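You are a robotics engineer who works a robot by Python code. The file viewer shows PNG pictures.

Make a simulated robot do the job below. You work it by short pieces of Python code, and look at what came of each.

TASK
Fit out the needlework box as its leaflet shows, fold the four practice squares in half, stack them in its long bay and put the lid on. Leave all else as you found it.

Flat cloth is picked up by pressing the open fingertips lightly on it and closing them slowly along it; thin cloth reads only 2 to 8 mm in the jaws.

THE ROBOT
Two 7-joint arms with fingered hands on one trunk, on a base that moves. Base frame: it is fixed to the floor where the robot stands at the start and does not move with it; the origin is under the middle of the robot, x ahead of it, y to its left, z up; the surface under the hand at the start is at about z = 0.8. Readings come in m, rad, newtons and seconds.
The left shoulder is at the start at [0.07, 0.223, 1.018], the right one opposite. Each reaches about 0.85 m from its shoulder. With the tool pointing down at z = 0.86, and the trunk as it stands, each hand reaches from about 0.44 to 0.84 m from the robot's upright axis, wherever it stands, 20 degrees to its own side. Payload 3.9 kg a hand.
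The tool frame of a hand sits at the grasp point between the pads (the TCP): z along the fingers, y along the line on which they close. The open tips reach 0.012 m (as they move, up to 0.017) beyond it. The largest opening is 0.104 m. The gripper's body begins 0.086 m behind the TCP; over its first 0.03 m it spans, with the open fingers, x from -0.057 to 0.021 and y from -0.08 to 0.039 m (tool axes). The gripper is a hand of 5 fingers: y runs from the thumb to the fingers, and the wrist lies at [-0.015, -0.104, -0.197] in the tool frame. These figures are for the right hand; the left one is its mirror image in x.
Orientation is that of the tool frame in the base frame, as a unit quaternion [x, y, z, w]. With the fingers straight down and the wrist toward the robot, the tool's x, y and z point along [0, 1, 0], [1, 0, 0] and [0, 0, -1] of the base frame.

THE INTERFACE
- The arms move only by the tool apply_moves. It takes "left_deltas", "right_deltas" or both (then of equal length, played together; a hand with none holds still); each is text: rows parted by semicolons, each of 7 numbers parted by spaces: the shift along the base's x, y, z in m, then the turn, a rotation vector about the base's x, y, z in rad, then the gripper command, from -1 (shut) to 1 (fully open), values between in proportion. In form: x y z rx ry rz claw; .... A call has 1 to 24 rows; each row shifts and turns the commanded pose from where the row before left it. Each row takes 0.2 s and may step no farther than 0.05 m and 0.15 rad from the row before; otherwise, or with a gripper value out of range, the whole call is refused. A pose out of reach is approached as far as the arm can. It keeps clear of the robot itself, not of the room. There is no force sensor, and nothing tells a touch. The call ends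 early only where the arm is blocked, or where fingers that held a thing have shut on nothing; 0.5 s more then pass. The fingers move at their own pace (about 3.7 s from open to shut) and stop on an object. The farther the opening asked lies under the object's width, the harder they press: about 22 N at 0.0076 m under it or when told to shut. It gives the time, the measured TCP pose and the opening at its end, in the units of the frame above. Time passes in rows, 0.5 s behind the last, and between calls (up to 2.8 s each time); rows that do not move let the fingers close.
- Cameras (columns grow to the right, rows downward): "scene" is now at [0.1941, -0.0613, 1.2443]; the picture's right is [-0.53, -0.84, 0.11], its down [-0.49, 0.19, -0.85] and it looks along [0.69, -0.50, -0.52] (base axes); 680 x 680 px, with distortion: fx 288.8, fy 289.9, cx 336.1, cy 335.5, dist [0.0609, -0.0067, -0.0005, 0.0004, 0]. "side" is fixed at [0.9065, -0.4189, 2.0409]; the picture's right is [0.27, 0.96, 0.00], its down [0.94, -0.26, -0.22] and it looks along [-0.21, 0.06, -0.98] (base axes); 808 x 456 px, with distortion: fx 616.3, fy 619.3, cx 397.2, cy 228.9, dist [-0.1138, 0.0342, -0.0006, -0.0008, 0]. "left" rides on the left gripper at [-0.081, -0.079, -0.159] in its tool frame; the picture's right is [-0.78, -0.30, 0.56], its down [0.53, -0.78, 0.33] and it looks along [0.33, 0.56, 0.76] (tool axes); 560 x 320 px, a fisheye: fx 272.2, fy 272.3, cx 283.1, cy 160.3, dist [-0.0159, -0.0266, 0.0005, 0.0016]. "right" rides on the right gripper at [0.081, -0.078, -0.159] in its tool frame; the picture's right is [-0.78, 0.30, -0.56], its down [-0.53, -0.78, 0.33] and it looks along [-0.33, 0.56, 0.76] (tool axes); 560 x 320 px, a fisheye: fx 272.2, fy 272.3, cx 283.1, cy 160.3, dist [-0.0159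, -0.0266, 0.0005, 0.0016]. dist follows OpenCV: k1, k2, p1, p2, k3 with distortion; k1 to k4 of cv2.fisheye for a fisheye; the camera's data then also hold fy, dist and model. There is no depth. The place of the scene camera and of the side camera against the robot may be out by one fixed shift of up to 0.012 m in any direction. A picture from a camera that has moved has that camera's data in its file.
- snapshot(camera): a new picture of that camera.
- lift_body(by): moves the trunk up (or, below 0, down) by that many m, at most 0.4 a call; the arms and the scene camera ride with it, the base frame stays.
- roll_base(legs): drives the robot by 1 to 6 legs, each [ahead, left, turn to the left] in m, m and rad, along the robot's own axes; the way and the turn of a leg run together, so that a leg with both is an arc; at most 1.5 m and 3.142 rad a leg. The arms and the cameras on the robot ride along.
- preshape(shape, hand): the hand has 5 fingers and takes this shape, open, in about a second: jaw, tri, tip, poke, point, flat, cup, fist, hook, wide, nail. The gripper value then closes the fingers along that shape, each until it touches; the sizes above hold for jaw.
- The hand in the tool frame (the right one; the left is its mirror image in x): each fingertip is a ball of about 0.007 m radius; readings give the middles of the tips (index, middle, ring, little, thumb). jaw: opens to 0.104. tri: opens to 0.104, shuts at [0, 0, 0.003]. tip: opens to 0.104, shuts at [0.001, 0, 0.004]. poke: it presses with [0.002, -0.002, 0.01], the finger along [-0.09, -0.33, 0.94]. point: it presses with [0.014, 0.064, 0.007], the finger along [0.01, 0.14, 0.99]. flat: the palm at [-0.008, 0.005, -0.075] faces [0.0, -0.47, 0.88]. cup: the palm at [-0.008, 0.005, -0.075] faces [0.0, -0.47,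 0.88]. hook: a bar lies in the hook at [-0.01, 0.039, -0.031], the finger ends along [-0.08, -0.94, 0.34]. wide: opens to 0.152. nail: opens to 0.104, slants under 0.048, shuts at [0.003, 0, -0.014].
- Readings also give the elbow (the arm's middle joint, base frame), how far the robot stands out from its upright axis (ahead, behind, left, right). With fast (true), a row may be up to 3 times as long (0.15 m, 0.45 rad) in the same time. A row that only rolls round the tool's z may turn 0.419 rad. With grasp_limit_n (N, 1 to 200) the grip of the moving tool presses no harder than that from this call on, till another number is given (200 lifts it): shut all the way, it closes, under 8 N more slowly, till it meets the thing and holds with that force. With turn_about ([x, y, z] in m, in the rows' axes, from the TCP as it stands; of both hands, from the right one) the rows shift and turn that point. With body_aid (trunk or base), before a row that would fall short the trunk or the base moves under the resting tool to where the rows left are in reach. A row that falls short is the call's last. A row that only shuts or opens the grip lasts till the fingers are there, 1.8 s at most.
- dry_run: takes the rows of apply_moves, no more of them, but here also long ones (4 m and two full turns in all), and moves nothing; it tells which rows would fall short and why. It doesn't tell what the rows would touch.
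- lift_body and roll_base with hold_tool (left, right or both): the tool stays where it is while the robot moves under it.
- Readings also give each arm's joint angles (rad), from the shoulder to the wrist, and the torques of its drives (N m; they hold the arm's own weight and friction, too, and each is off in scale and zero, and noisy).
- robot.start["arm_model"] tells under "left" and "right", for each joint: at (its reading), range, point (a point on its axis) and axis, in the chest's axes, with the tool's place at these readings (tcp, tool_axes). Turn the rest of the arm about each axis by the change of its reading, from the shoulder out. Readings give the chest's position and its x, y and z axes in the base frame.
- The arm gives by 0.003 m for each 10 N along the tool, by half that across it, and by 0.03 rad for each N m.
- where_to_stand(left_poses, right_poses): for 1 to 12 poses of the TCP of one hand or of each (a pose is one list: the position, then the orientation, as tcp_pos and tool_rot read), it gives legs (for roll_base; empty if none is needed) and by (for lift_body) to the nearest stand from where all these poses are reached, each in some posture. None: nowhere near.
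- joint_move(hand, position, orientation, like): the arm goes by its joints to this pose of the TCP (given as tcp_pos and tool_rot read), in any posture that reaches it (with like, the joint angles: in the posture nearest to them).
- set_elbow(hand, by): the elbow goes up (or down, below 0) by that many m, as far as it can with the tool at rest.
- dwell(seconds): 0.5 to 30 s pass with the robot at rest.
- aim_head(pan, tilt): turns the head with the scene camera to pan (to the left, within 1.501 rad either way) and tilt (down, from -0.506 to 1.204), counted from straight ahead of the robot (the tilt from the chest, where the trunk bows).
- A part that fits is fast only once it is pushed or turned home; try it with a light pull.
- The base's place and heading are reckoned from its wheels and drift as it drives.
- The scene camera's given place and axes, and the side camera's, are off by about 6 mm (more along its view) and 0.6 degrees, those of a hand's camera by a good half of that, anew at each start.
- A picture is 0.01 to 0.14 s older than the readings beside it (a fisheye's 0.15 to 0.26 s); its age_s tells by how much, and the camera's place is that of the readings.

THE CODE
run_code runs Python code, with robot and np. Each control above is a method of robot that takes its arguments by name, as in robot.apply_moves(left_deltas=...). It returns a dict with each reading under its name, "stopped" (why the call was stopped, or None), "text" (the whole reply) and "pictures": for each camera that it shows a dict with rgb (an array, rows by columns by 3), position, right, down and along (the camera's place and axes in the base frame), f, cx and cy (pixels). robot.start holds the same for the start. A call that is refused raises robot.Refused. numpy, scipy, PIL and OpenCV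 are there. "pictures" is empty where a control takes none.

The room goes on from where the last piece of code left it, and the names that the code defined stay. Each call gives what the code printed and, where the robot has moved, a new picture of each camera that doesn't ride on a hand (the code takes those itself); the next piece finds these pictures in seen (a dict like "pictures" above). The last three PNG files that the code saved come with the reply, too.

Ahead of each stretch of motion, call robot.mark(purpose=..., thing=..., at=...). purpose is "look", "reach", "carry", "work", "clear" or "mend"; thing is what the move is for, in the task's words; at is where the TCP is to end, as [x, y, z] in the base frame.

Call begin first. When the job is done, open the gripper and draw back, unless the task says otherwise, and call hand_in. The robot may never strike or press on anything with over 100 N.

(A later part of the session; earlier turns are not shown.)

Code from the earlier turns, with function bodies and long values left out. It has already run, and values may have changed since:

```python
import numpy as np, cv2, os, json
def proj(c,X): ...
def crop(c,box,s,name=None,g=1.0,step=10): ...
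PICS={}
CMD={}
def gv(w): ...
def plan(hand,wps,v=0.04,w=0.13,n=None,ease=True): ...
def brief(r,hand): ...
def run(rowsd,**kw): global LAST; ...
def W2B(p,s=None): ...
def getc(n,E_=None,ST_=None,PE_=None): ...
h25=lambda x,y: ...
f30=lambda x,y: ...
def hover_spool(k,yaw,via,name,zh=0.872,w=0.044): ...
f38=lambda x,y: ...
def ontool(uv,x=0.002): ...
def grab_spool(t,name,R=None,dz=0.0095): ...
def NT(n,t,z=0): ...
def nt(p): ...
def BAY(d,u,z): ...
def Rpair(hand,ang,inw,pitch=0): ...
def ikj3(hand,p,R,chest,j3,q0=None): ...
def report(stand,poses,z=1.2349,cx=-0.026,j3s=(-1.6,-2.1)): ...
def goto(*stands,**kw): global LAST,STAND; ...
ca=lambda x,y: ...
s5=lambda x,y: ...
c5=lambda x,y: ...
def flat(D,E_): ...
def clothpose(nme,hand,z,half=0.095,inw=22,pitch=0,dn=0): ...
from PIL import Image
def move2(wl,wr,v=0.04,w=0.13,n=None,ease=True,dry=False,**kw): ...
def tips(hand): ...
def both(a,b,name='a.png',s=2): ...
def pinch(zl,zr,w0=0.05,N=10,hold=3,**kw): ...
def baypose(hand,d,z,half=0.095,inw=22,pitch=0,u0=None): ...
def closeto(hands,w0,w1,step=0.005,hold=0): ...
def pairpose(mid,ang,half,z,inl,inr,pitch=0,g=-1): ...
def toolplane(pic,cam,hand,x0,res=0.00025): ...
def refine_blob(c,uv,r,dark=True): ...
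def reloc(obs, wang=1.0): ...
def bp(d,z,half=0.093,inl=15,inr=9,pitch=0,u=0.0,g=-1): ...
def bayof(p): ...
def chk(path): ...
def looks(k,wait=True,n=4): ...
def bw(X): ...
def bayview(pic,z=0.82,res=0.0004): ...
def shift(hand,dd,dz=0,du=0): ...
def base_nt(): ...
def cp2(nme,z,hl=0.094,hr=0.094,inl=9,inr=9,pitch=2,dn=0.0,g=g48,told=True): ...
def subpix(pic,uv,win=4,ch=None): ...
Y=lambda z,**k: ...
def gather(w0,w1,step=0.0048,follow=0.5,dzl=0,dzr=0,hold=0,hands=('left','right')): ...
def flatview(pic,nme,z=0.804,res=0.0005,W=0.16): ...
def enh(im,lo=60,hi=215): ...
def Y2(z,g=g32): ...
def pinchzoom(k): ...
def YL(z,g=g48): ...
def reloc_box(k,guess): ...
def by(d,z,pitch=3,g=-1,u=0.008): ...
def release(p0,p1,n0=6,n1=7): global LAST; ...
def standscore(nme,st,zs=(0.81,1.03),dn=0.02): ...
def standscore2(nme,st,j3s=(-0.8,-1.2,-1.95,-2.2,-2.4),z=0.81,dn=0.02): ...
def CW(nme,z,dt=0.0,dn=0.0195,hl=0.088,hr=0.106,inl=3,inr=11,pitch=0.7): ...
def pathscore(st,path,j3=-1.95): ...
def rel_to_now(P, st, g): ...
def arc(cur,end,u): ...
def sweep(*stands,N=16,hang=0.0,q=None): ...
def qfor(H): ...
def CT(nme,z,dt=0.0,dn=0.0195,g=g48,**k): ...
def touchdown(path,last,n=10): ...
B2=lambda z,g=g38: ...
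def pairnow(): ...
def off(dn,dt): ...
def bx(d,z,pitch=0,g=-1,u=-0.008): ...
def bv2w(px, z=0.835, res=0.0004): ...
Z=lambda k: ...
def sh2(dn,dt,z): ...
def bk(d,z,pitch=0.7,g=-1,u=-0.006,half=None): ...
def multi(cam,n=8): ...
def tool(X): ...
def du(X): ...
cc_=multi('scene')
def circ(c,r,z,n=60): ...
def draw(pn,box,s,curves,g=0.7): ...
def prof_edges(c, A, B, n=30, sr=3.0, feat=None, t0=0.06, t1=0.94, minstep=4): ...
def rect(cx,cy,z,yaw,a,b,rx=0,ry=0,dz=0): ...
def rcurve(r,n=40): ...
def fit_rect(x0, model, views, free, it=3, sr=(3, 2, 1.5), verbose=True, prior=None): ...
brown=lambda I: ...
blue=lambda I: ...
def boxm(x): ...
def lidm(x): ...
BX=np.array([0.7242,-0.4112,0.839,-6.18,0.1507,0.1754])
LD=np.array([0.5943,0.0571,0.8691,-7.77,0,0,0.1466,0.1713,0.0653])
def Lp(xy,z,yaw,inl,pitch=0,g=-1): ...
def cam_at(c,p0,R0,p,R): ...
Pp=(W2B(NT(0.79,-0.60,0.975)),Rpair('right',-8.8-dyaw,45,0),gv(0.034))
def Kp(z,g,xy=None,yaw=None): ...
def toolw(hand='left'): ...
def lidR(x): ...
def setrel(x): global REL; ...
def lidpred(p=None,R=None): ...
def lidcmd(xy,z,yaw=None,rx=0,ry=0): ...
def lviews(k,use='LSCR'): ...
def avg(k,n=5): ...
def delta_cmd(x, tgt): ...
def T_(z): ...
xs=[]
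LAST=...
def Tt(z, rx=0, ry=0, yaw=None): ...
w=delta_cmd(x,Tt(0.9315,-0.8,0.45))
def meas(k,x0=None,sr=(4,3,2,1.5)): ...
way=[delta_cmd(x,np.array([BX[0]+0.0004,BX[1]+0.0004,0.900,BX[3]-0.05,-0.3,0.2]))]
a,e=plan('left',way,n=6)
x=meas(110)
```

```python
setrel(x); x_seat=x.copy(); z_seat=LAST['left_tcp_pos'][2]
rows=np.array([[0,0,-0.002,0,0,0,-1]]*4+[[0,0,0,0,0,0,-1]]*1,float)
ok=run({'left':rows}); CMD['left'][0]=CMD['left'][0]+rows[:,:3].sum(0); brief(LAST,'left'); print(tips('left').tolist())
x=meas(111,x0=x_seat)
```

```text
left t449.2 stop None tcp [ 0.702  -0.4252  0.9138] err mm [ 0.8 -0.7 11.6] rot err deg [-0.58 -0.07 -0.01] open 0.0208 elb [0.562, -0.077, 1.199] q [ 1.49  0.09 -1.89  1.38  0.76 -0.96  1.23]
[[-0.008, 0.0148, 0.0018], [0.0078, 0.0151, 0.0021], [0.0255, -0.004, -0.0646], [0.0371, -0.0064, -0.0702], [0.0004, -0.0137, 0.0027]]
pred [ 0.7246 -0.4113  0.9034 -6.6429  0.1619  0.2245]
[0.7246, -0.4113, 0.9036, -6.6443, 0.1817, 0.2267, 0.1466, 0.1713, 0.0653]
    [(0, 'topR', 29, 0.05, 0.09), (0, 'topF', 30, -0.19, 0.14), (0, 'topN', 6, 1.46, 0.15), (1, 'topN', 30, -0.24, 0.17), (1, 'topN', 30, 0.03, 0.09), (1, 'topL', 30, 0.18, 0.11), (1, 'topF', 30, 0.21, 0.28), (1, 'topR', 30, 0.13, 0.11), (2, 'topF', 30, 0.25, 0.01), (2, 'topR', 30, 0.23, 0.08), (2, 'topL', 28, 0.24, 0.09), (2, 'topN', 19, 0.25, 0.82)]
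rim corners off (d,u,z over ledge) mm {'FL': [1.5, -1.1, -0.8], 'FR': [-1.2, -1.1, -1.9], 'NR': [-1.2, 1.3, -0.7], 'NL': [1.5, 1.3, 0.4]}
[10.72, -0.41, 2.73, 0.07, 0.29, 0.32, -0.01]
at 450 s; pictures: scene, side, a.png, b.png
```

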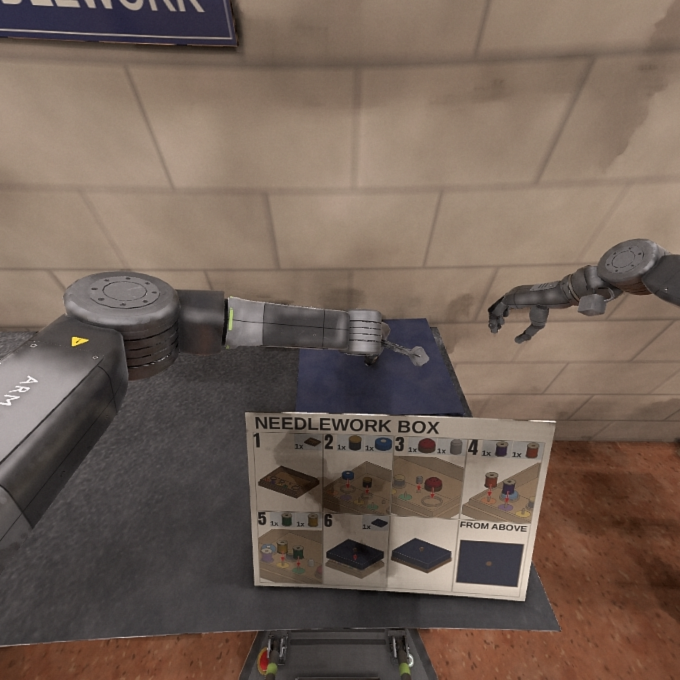

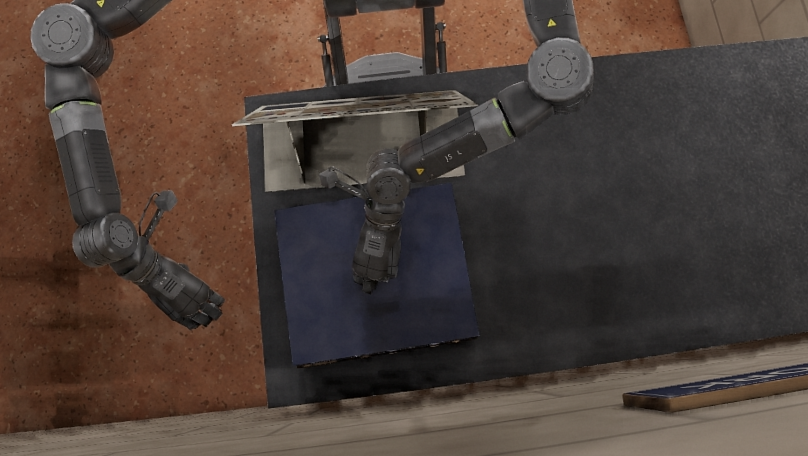

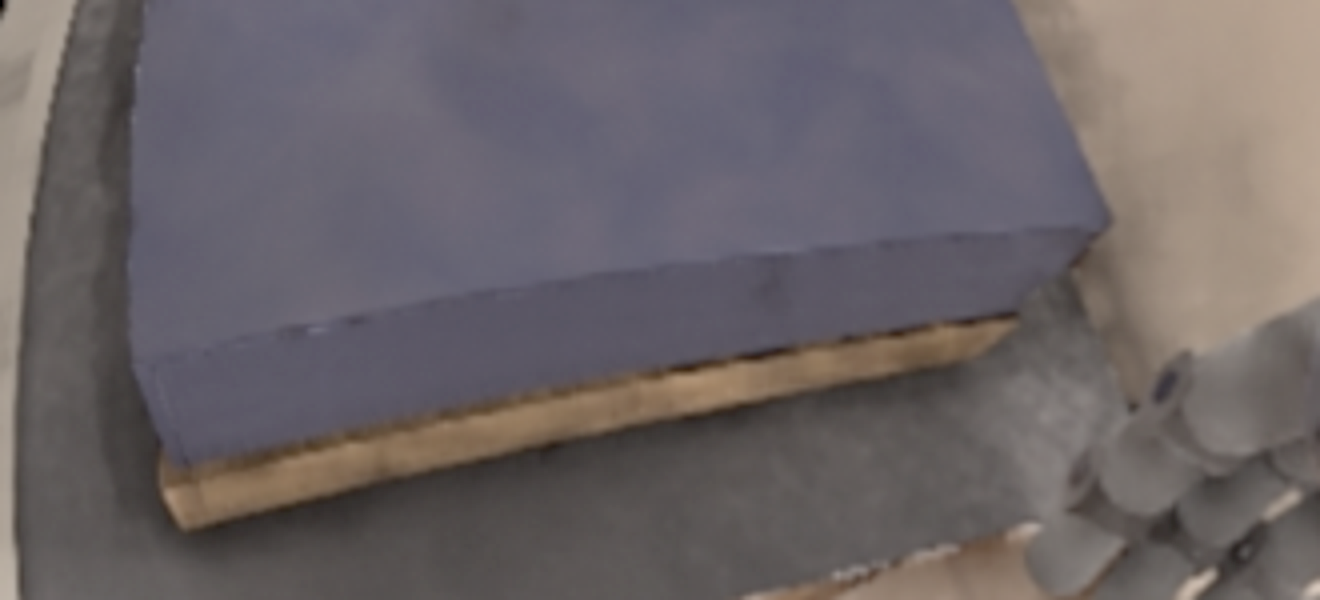

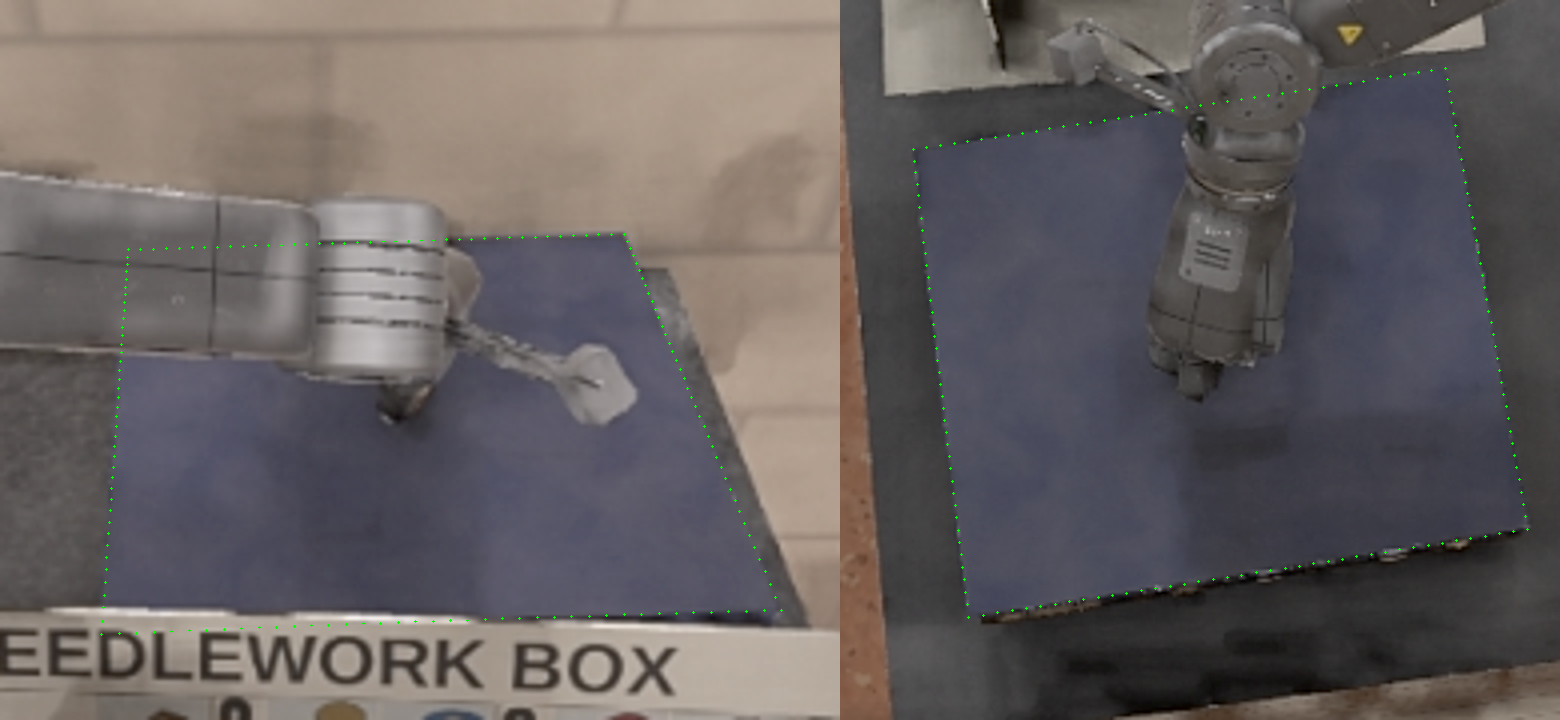

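```python
dz=z_seat+0.003-CMD['left'][0][2]
rows=np.array([[0,0,dz*f,0,0,0,-1] for f in(0.25,0.3,0.2,0.15,0.1)],float)
ok=run({'left':rows}); CMD['left'][0]=CMD['left'][0]+rows[:,:3].sum(0); brief(LAST,'left'); print(tips('left').tolist())
x=meas(112,x0=x_seat)
```

```text
left t451.0 stop None tcp [ 0.7014 -0.4246  0.9179] err mm [ 0.2 -0.1  0.6] rot err deg [-0.37  0.05 -0.14] open 0.0208 elb [0.563, -0.076, 1.206] q [ 1.52  0.09 -1.9   1.4   0.78 -0.97  1.24]
[[-0.0077, 0.0148, 0.0027], [0.0078, 0.0151, 0.0021], [0.0255, -0.004, -0.0646], [0.0371, -0.0064, -0.0702], [-0.0007, -0.0141, 0.0021]]
pred [ 0.7246 -0.4113  0.9034 -6.6429  0.1619  0.2245]
[0.7236, -0.411, 0.9073, -5.66, -0.2344, 0.3811, 0.1466, 0.1713, 0.0653]
    [(0, 'topR', 29, 0.01, 0.1), (0, 'topF', 30, -0.12, 0.1), (0, 'topN', 11, 1.23, 0.0), (1, 'topN', 30, -0.3, 0.06), (1, 'topN', 30, 0.0, 0.1), (1, 'topL', 30, 0.11, 0.19), (1, 'topF', 30, 0.25, 0.09), (1, 'topR', 30, 0.08, 0.11), (2, 'topF', 30, 0.29, 0.1), (2, 'topR', 27, 0.21, 0.1), (2, 'topL', 30, 0.21, 0.09), (2, 'topN', 24, 0.24, 0.45)]
rim corners off (d,u,z over ledge) mm {'FL': [-2.6, 1.2, 1.3], 'FR': [0.5, 1.2, 2.7], 'NR': [0.5, -1.5, 4.7], 'NL': [-2.6, -1.5, 3.3]}
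[20.47, -0.18, 9.01, -0.38, -1.08, 0.32, 0.01]
at 451 s; pictures: scene, side, a.png, b.png
```

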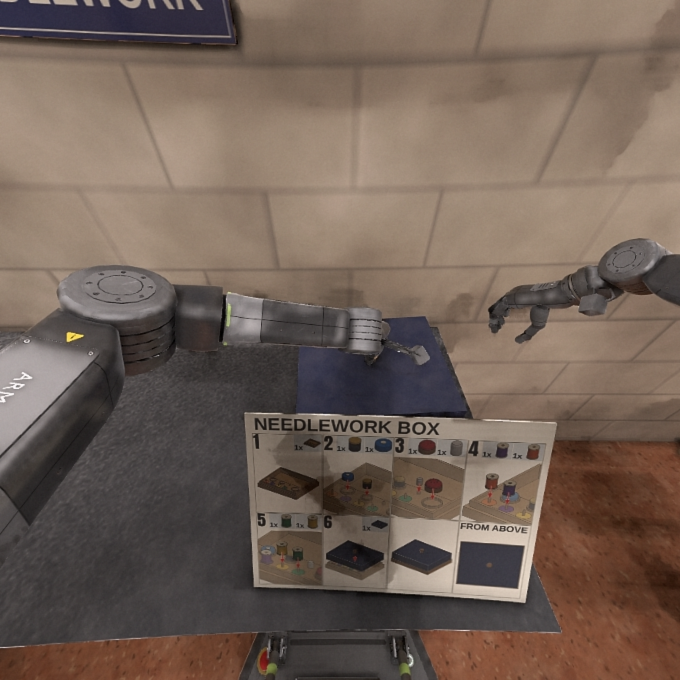

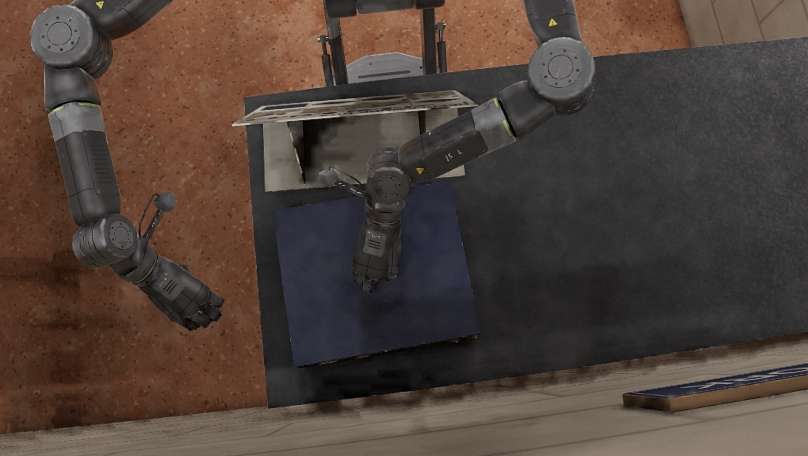

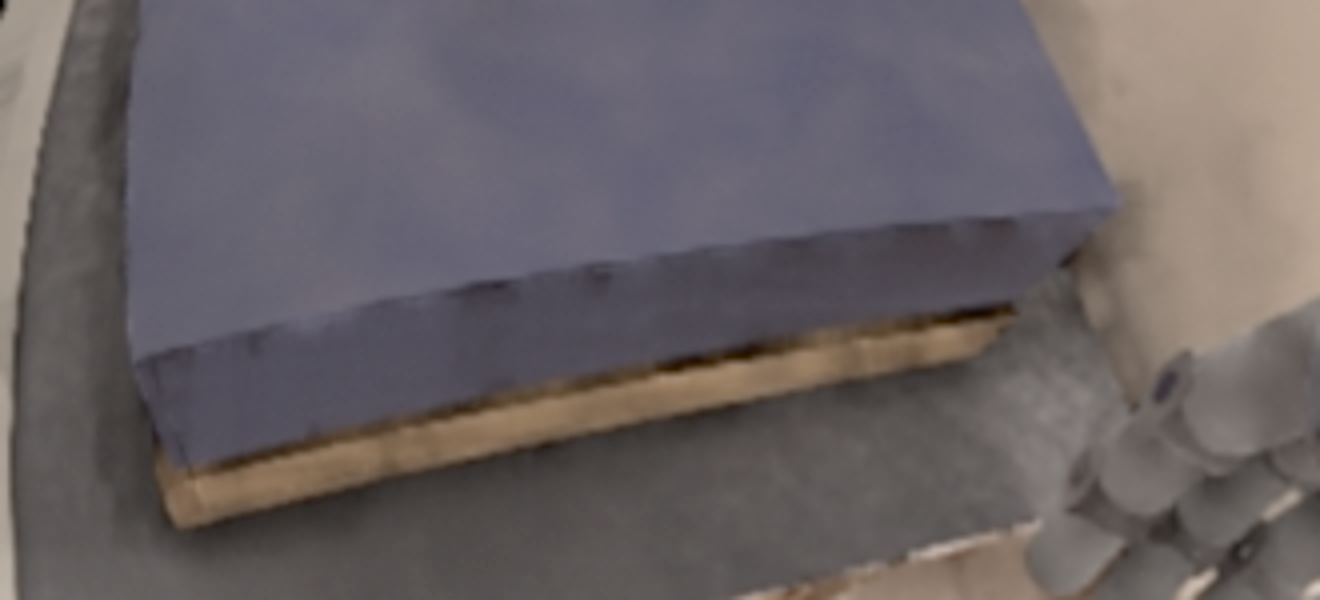

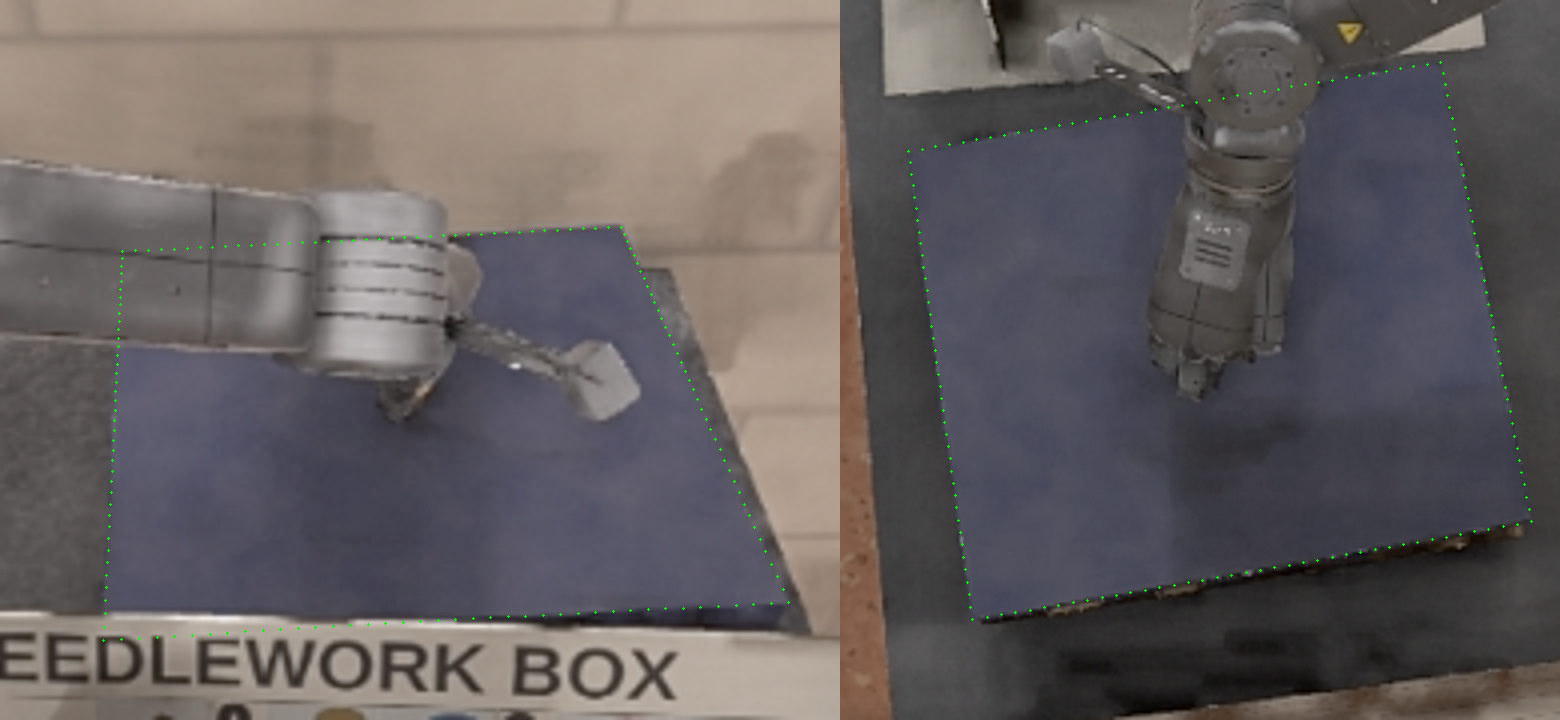

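```python
def sideview(pn,u=-0.1754,res=0.00025):
    c=getc(pn); o_=np.array([BX[0],BX[1],0]); a=np.radians(BX[3]); e1=np.array([np.cos(a),np.sin(a),0]); e2=np.array([-e1[1],e1[0],0])
    ds=np.arange(-0.17,0.17,res); zs=np.arange(0.92,0.79,-res); Z_,D_=np.meshgrid(zs,ds,indexing='ij')
    X=o_+D_.ravel()[:,None]*e1+u*e2+Z_.ravel()[:,None]*np.array([0,0,1.]); uv=proj(c,X).astype(np.float32)
    im=cv2.remap(c['rgb'],uv[:,0].reshape(D_.shape),uv[:,1].reshape(D_.shape),cv2.INTER_CUBIC); im=(255*(im/255.)**0.6).astype(np.uint8)
    for z in np.arange(0.80,0.92,0.01):
        r=int((0.92-z)/res); cv2.putText(im,'%.2f'%z,(2,r+4),0,0.4,(0,255,255),1)
        for d in np.arange(-0.15,0.16,0.05): cv2.drawMarker(im,(int((d+0.17)/res),r),(0,255,255),cv2.MARKER_CROSS,5,1)
    return im
Image.fromarray(np.vstack([sideview('R99')[200:],sideview('R111'),sideview('R112')])).save('a.png')
c=getc('R111'); print(du(np.array(c['position'])))
Image.fromarray(crop(cc_,(385,530,460,582),16,g=0.8,step=0)).save('b.png')
```

```text
[-0.0812 -0.294   1.1318]
at 451 s; pictures: a.png, b.png
```

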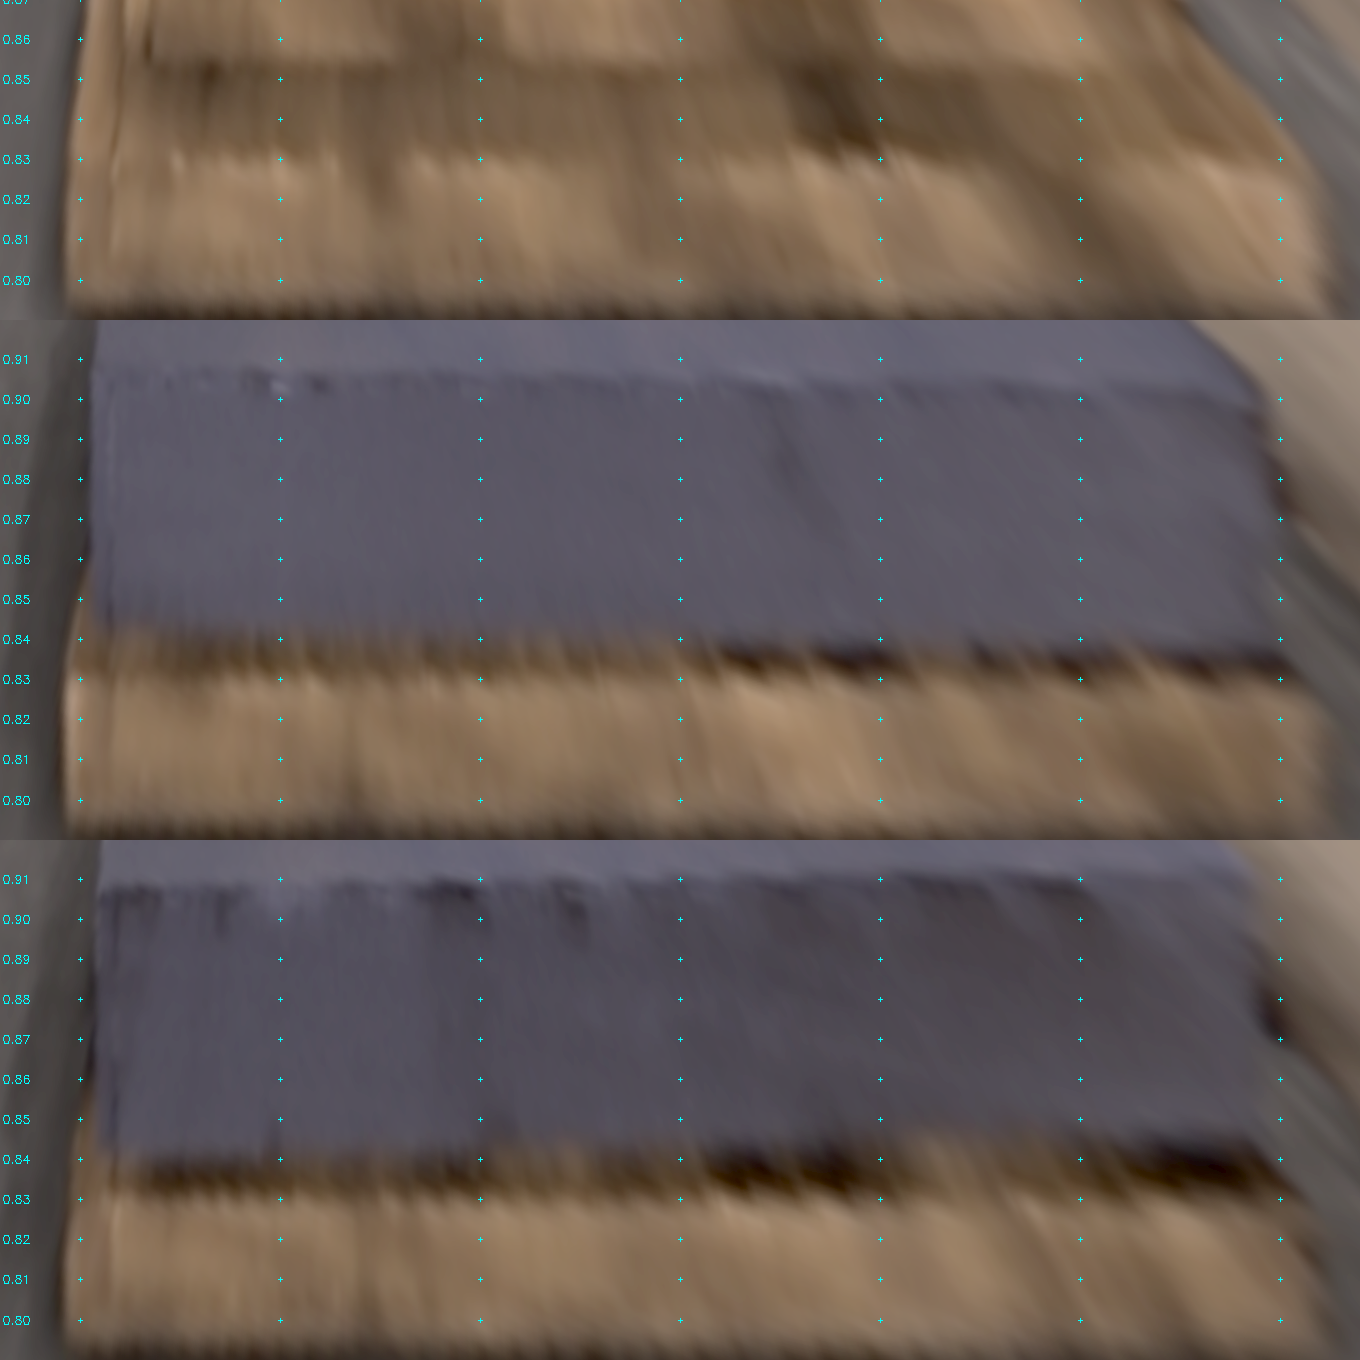

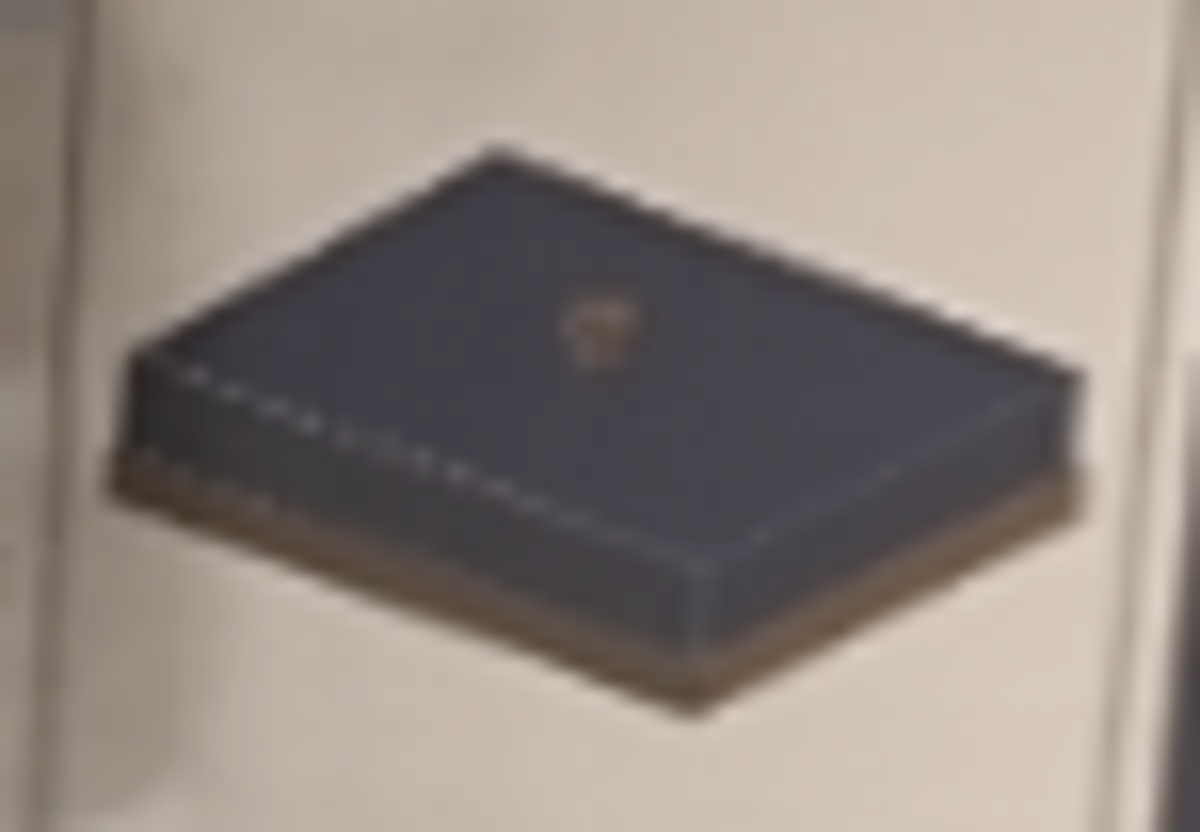

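```python
setrel(x)
w=delta_cmd(x,np.array([BX[0],BX[1],0.9025,-6.0,-0.1,0.25]))
a,e=plan('left',[w],n=3)
rows=np.vstack([a,[[0,0,-d,0,0,0,-1] for d in(0.003,0.004,0.005,0.005,0.003,0,0)]])
ok=run({'left':rows}); CMD['left']=[e[0]+np.array([0,0,-0.02]),e[1],-1]; brief(LAST,'left'); print(tips('left').tolist())
x=meas(113,x0=np.r_[x_seat[:3],-6.2,x_seat[4:]])
```

```text
left t453.5 stop None tcp [ 0.7004 -0.4255  0.9126] err mm [-1.3 -0.8 20.1] rot err deg [-0.79 -0.48  0.31] open 0.022 elb [0.561, -0.079, 1.198] q [ 1.49  0.08 -1.9   1.38  0.75 -0.96  1.24]
[[-0.0089, 0.016, 0.0035], [0.0096, 0.0164, 0.0014], [0.0255, -0.004, -0.0646], [0.0371, -0.0064, -0.0702], [0.0009, -0.0122, 0.0004]]
pred [ 0.7246 -0.4113  0.9034 -6.2     0.1619  0.2245]
[0.7244, -0.4115, 0.9038, -5.9622, 0.3301, 0.2512, 0.1466, 0.1713, 0.0653]
    [(0, 'topR', 29, 0.04, 0.06), (0, 'topF', 30, -0.14, 0.11), (0, 'topN', 8, 1.62, 0.1), (1, 'topN', 30, -0.24, 0.09), (1, 'topN', 30, 0.02, 0.1), (1, 'topL', 30, 0.12, 0.11), (1, 'topF', 30, 0.07, 0.23), (1, 'topR', 30, 0.16, 0.14), (2, 'topF', 30, 0.26, 0.1), (2, 'topR', 30, 0.23, 0.09), (2, 'topL', 27, 0.26, 0.1), (2, 'topN', 20, 0.15, 0.6)]
rim corners off (d,u,z over ledge) mm {'FL': [-0.7, 0.6, -0.2], 'FR': [0.6, 0.6, -2.2], 'NR': [0.6, -0.5, -0.9], 'NL': [-0.7, -0.5, 1.1]}
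[4.41, -0.33, -1.31, -0.65, 0.76, 0.63, -0.06]
at 454 s; pictures: scene, side, a.png, b.png
```

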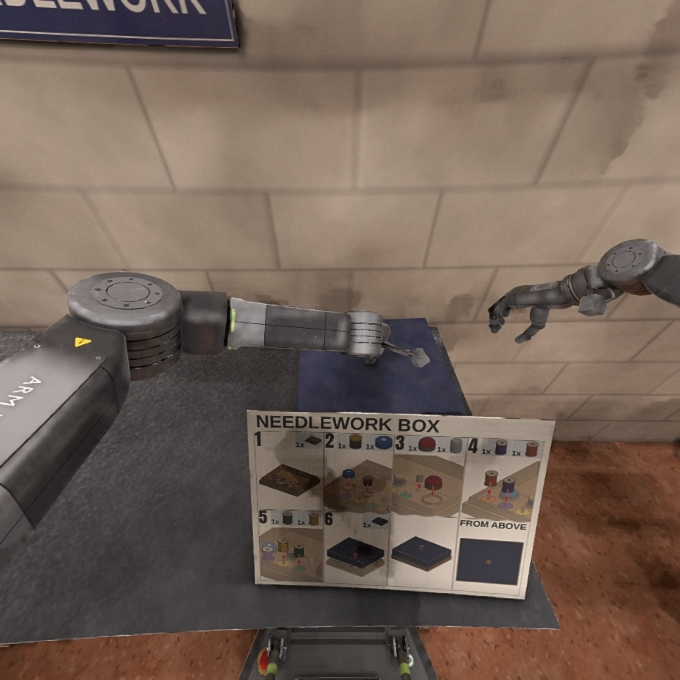

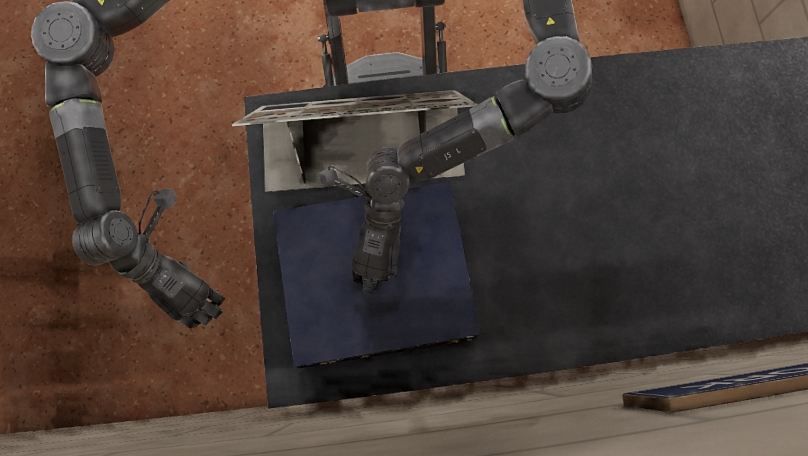

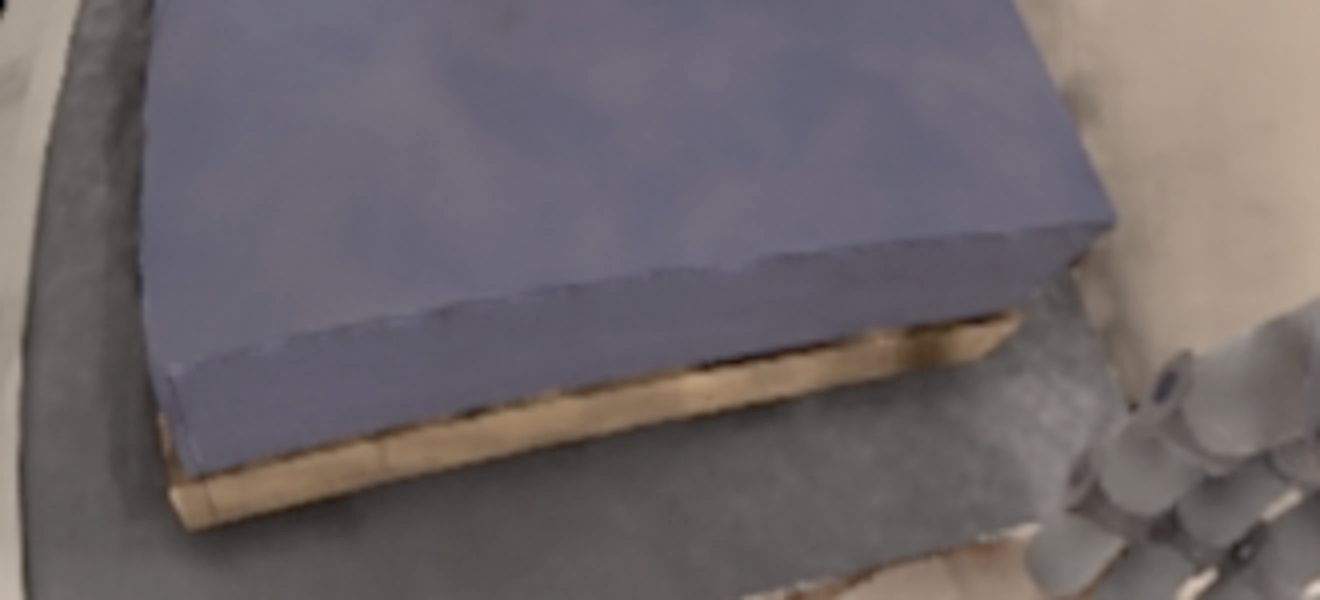

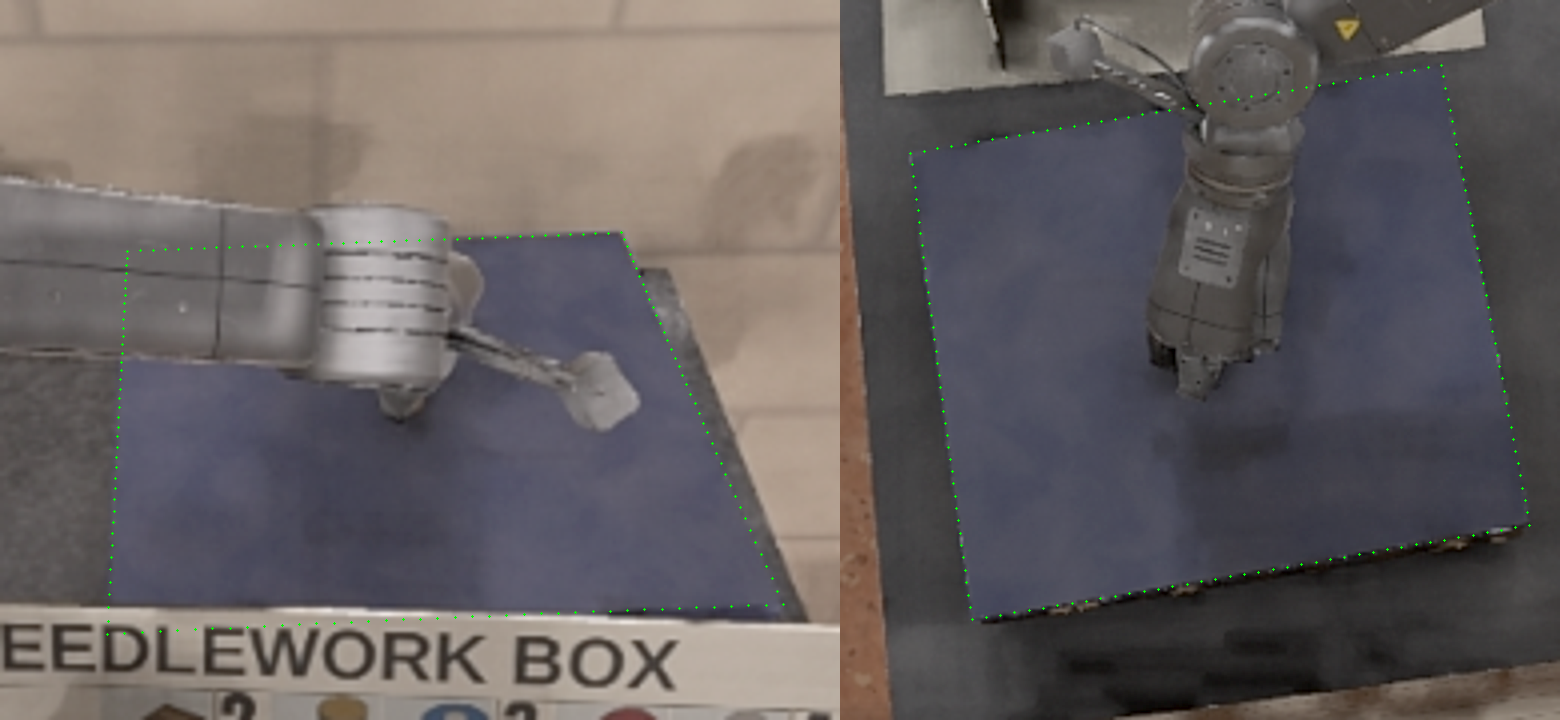

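```python
p,R,g=CMD['left']; pe=W2B(NT(0.74,-0.10,1.06))
robot.mark(purpose='clear',thing='lid',at=[float(v) for v in pe])
dz=0.9125-p[2]
r1=np.array([[0,0,dz*f,0,0,0,-1] for f in(0.35,0.35,0.2,0.1)]+[[0,0,d,0,0,0,gv(w)] for d,w in((0,0.024),(0,0.03),(0.001,0.037),(0.002,0.044),(0.001,0.05),(0,0.056))],float)
CMD['left']=[p+r1[:,:3].sum(0),R,gv(0.056)]
way=[(CMD['left'][0]+np.array([0,0,0.045]),R,gv(0.075)),(pe,R,1.0)]
chk([(w,Pp) for w in way])
a,e=plan('left',way,n=12)
rows=np.vstack([r1,a]); rr=np.zeros_like(rows); rr[:,6]=np.r_[[CMD['right'][2]]*len(r1),np.linspace(CMD['right'][2],1,len(a)+1)[1:]]
ok=run({'left':rows,'right':rr}); CMD['left']=e; CMD['right'][2]=1.0; brief(LAST,'left'); brief(LAST,'right')
looks(114,n=4)
V=[(getc('S114'),[('top','N',blue,.03,.6),('top','L',blue,.5,.97),('top','F',blue,.05,.95),('top','R',blue,.05,.95)]),(getc('C114'),[('top','F',blue,.3,.97),('top','R',blue,.05,.95),('top','L',blue,.1,.9)])]
xf=fit_rect(x,lidm,V,[0,1,2,3,4,5],it=3,sr=(3,2,1.5))
Image.fromarray(np.hstack([crop(PICS['S0']['c'],(220,60,520,200),3,g=0.7,step=0),crop(PICS['S114']['c'],(220,60,520,200),3,g=0.7,step=0)])).save('b.png')
```

```text
left ['e0.000 c0.093', 'e0.000 c0.135'] [ 1.88  0.72 -1.9   1.94  1.06 -0.98  0.98]
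right ['e0.000 c0.161', 'e0.000 c0.161'] [ 1.53  1.   -1.71  1.15  2.1  -0.92 -0.85]
left t460.2 stop None tcp [ 0.704  -0.2194  1.0605] err mm [0.7 0.9 0.5] rot err deg [-0.43 -0.17  0.24] open 0.1028 elb [0.522, 0.135, 1.29] q [ 1.83  0.75 -1.83  1.97  1.02 -1.02  0.97]
right t460.2 stop None tcp [ 0.6616 -0.7206  0.9746] err mm [-0.6  0.5 -0.4] rot err deg [ 0.2  -0.11 -0.15] open 0.0968 elb [0.285, -0.761, 1.222] q [ 1.53  1.03 -1.71  1.19  2.09 -0.9  -0.83]
[0.7254, -0.4122, 0.9045, -6.1266, 0.179, 0.2559, 0.1466, 0.1713, 0.0653]
    [(0, 'topN', 30, -0.1, 0.1), (0, 'topL', 30, 0.1, 0.15), (0, 'topF', 30, -0.1, 0.1), (0, 'topR', 30, 0.1, 0.1), (1, 'topF', 30, -0.11, 0.09), (1, 'topR', 30, 0.15, 0.06), (1, 'topL', 30, 0.15, 0.15)]
at 466 s; pictures: scene, side, a.png, b.png
```

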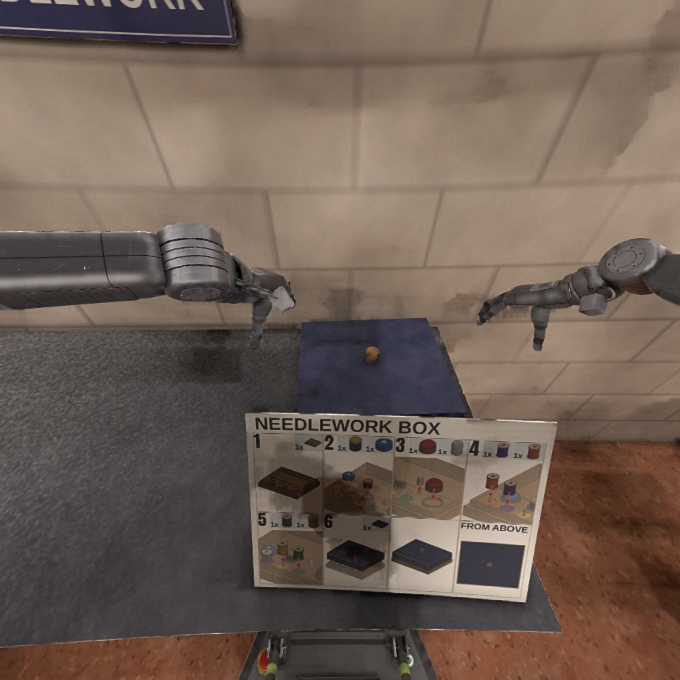

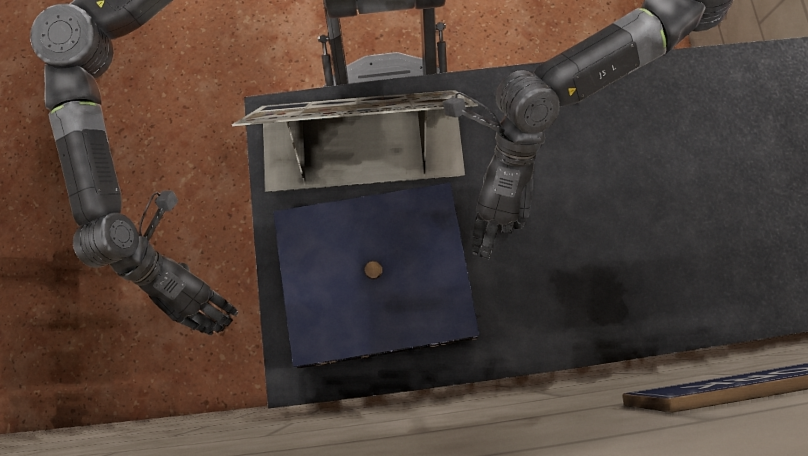

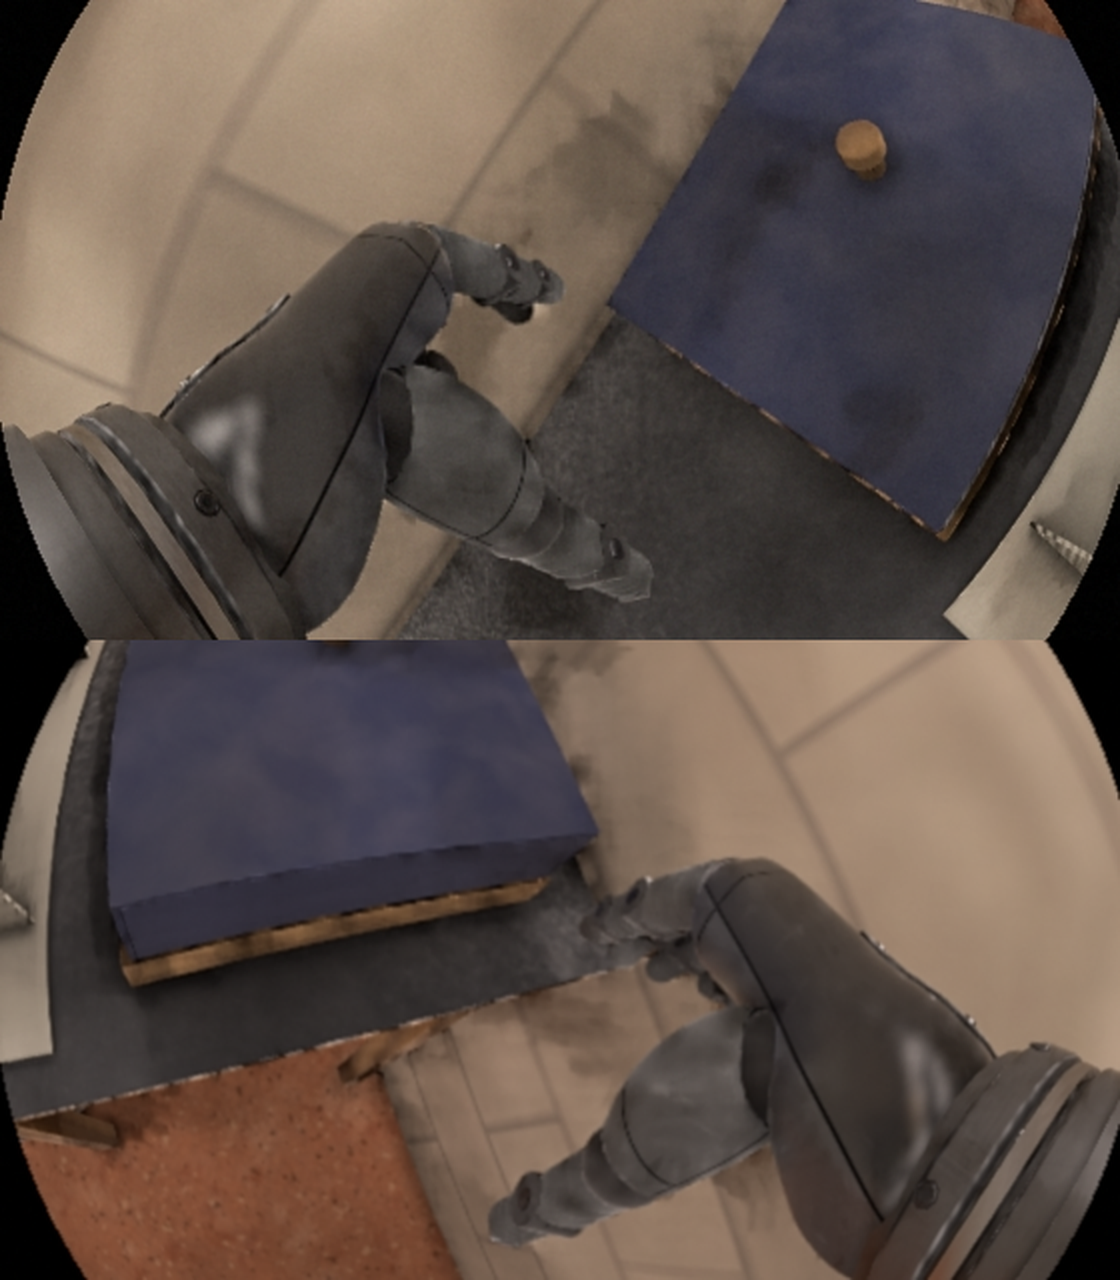

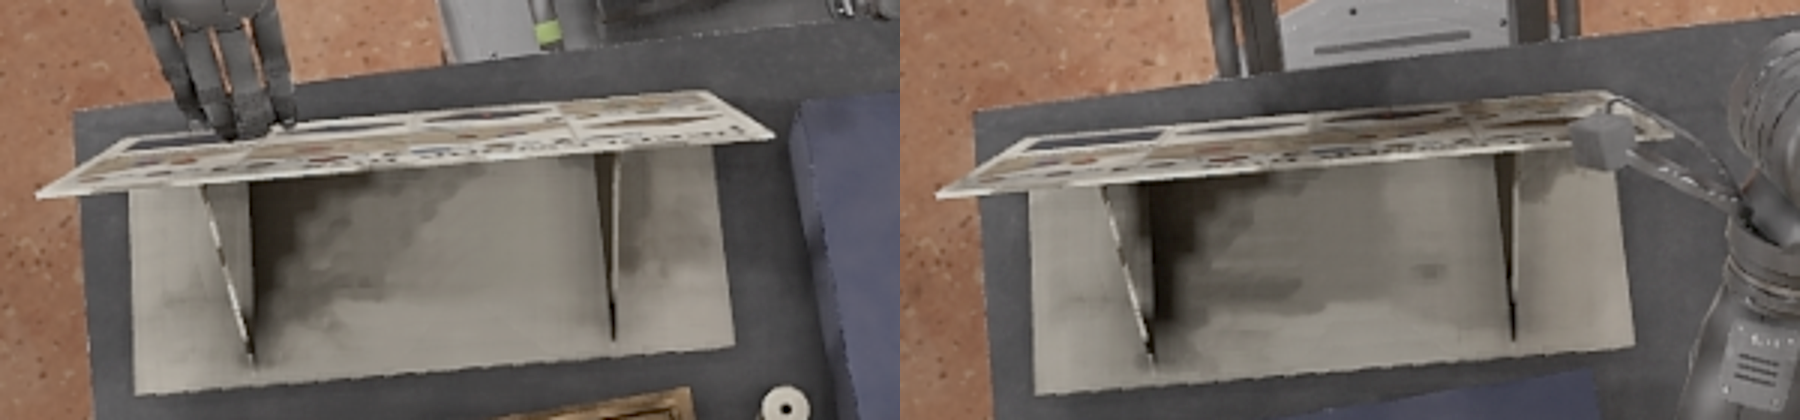

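Request:
hand_in()

```text
Handed in.
```

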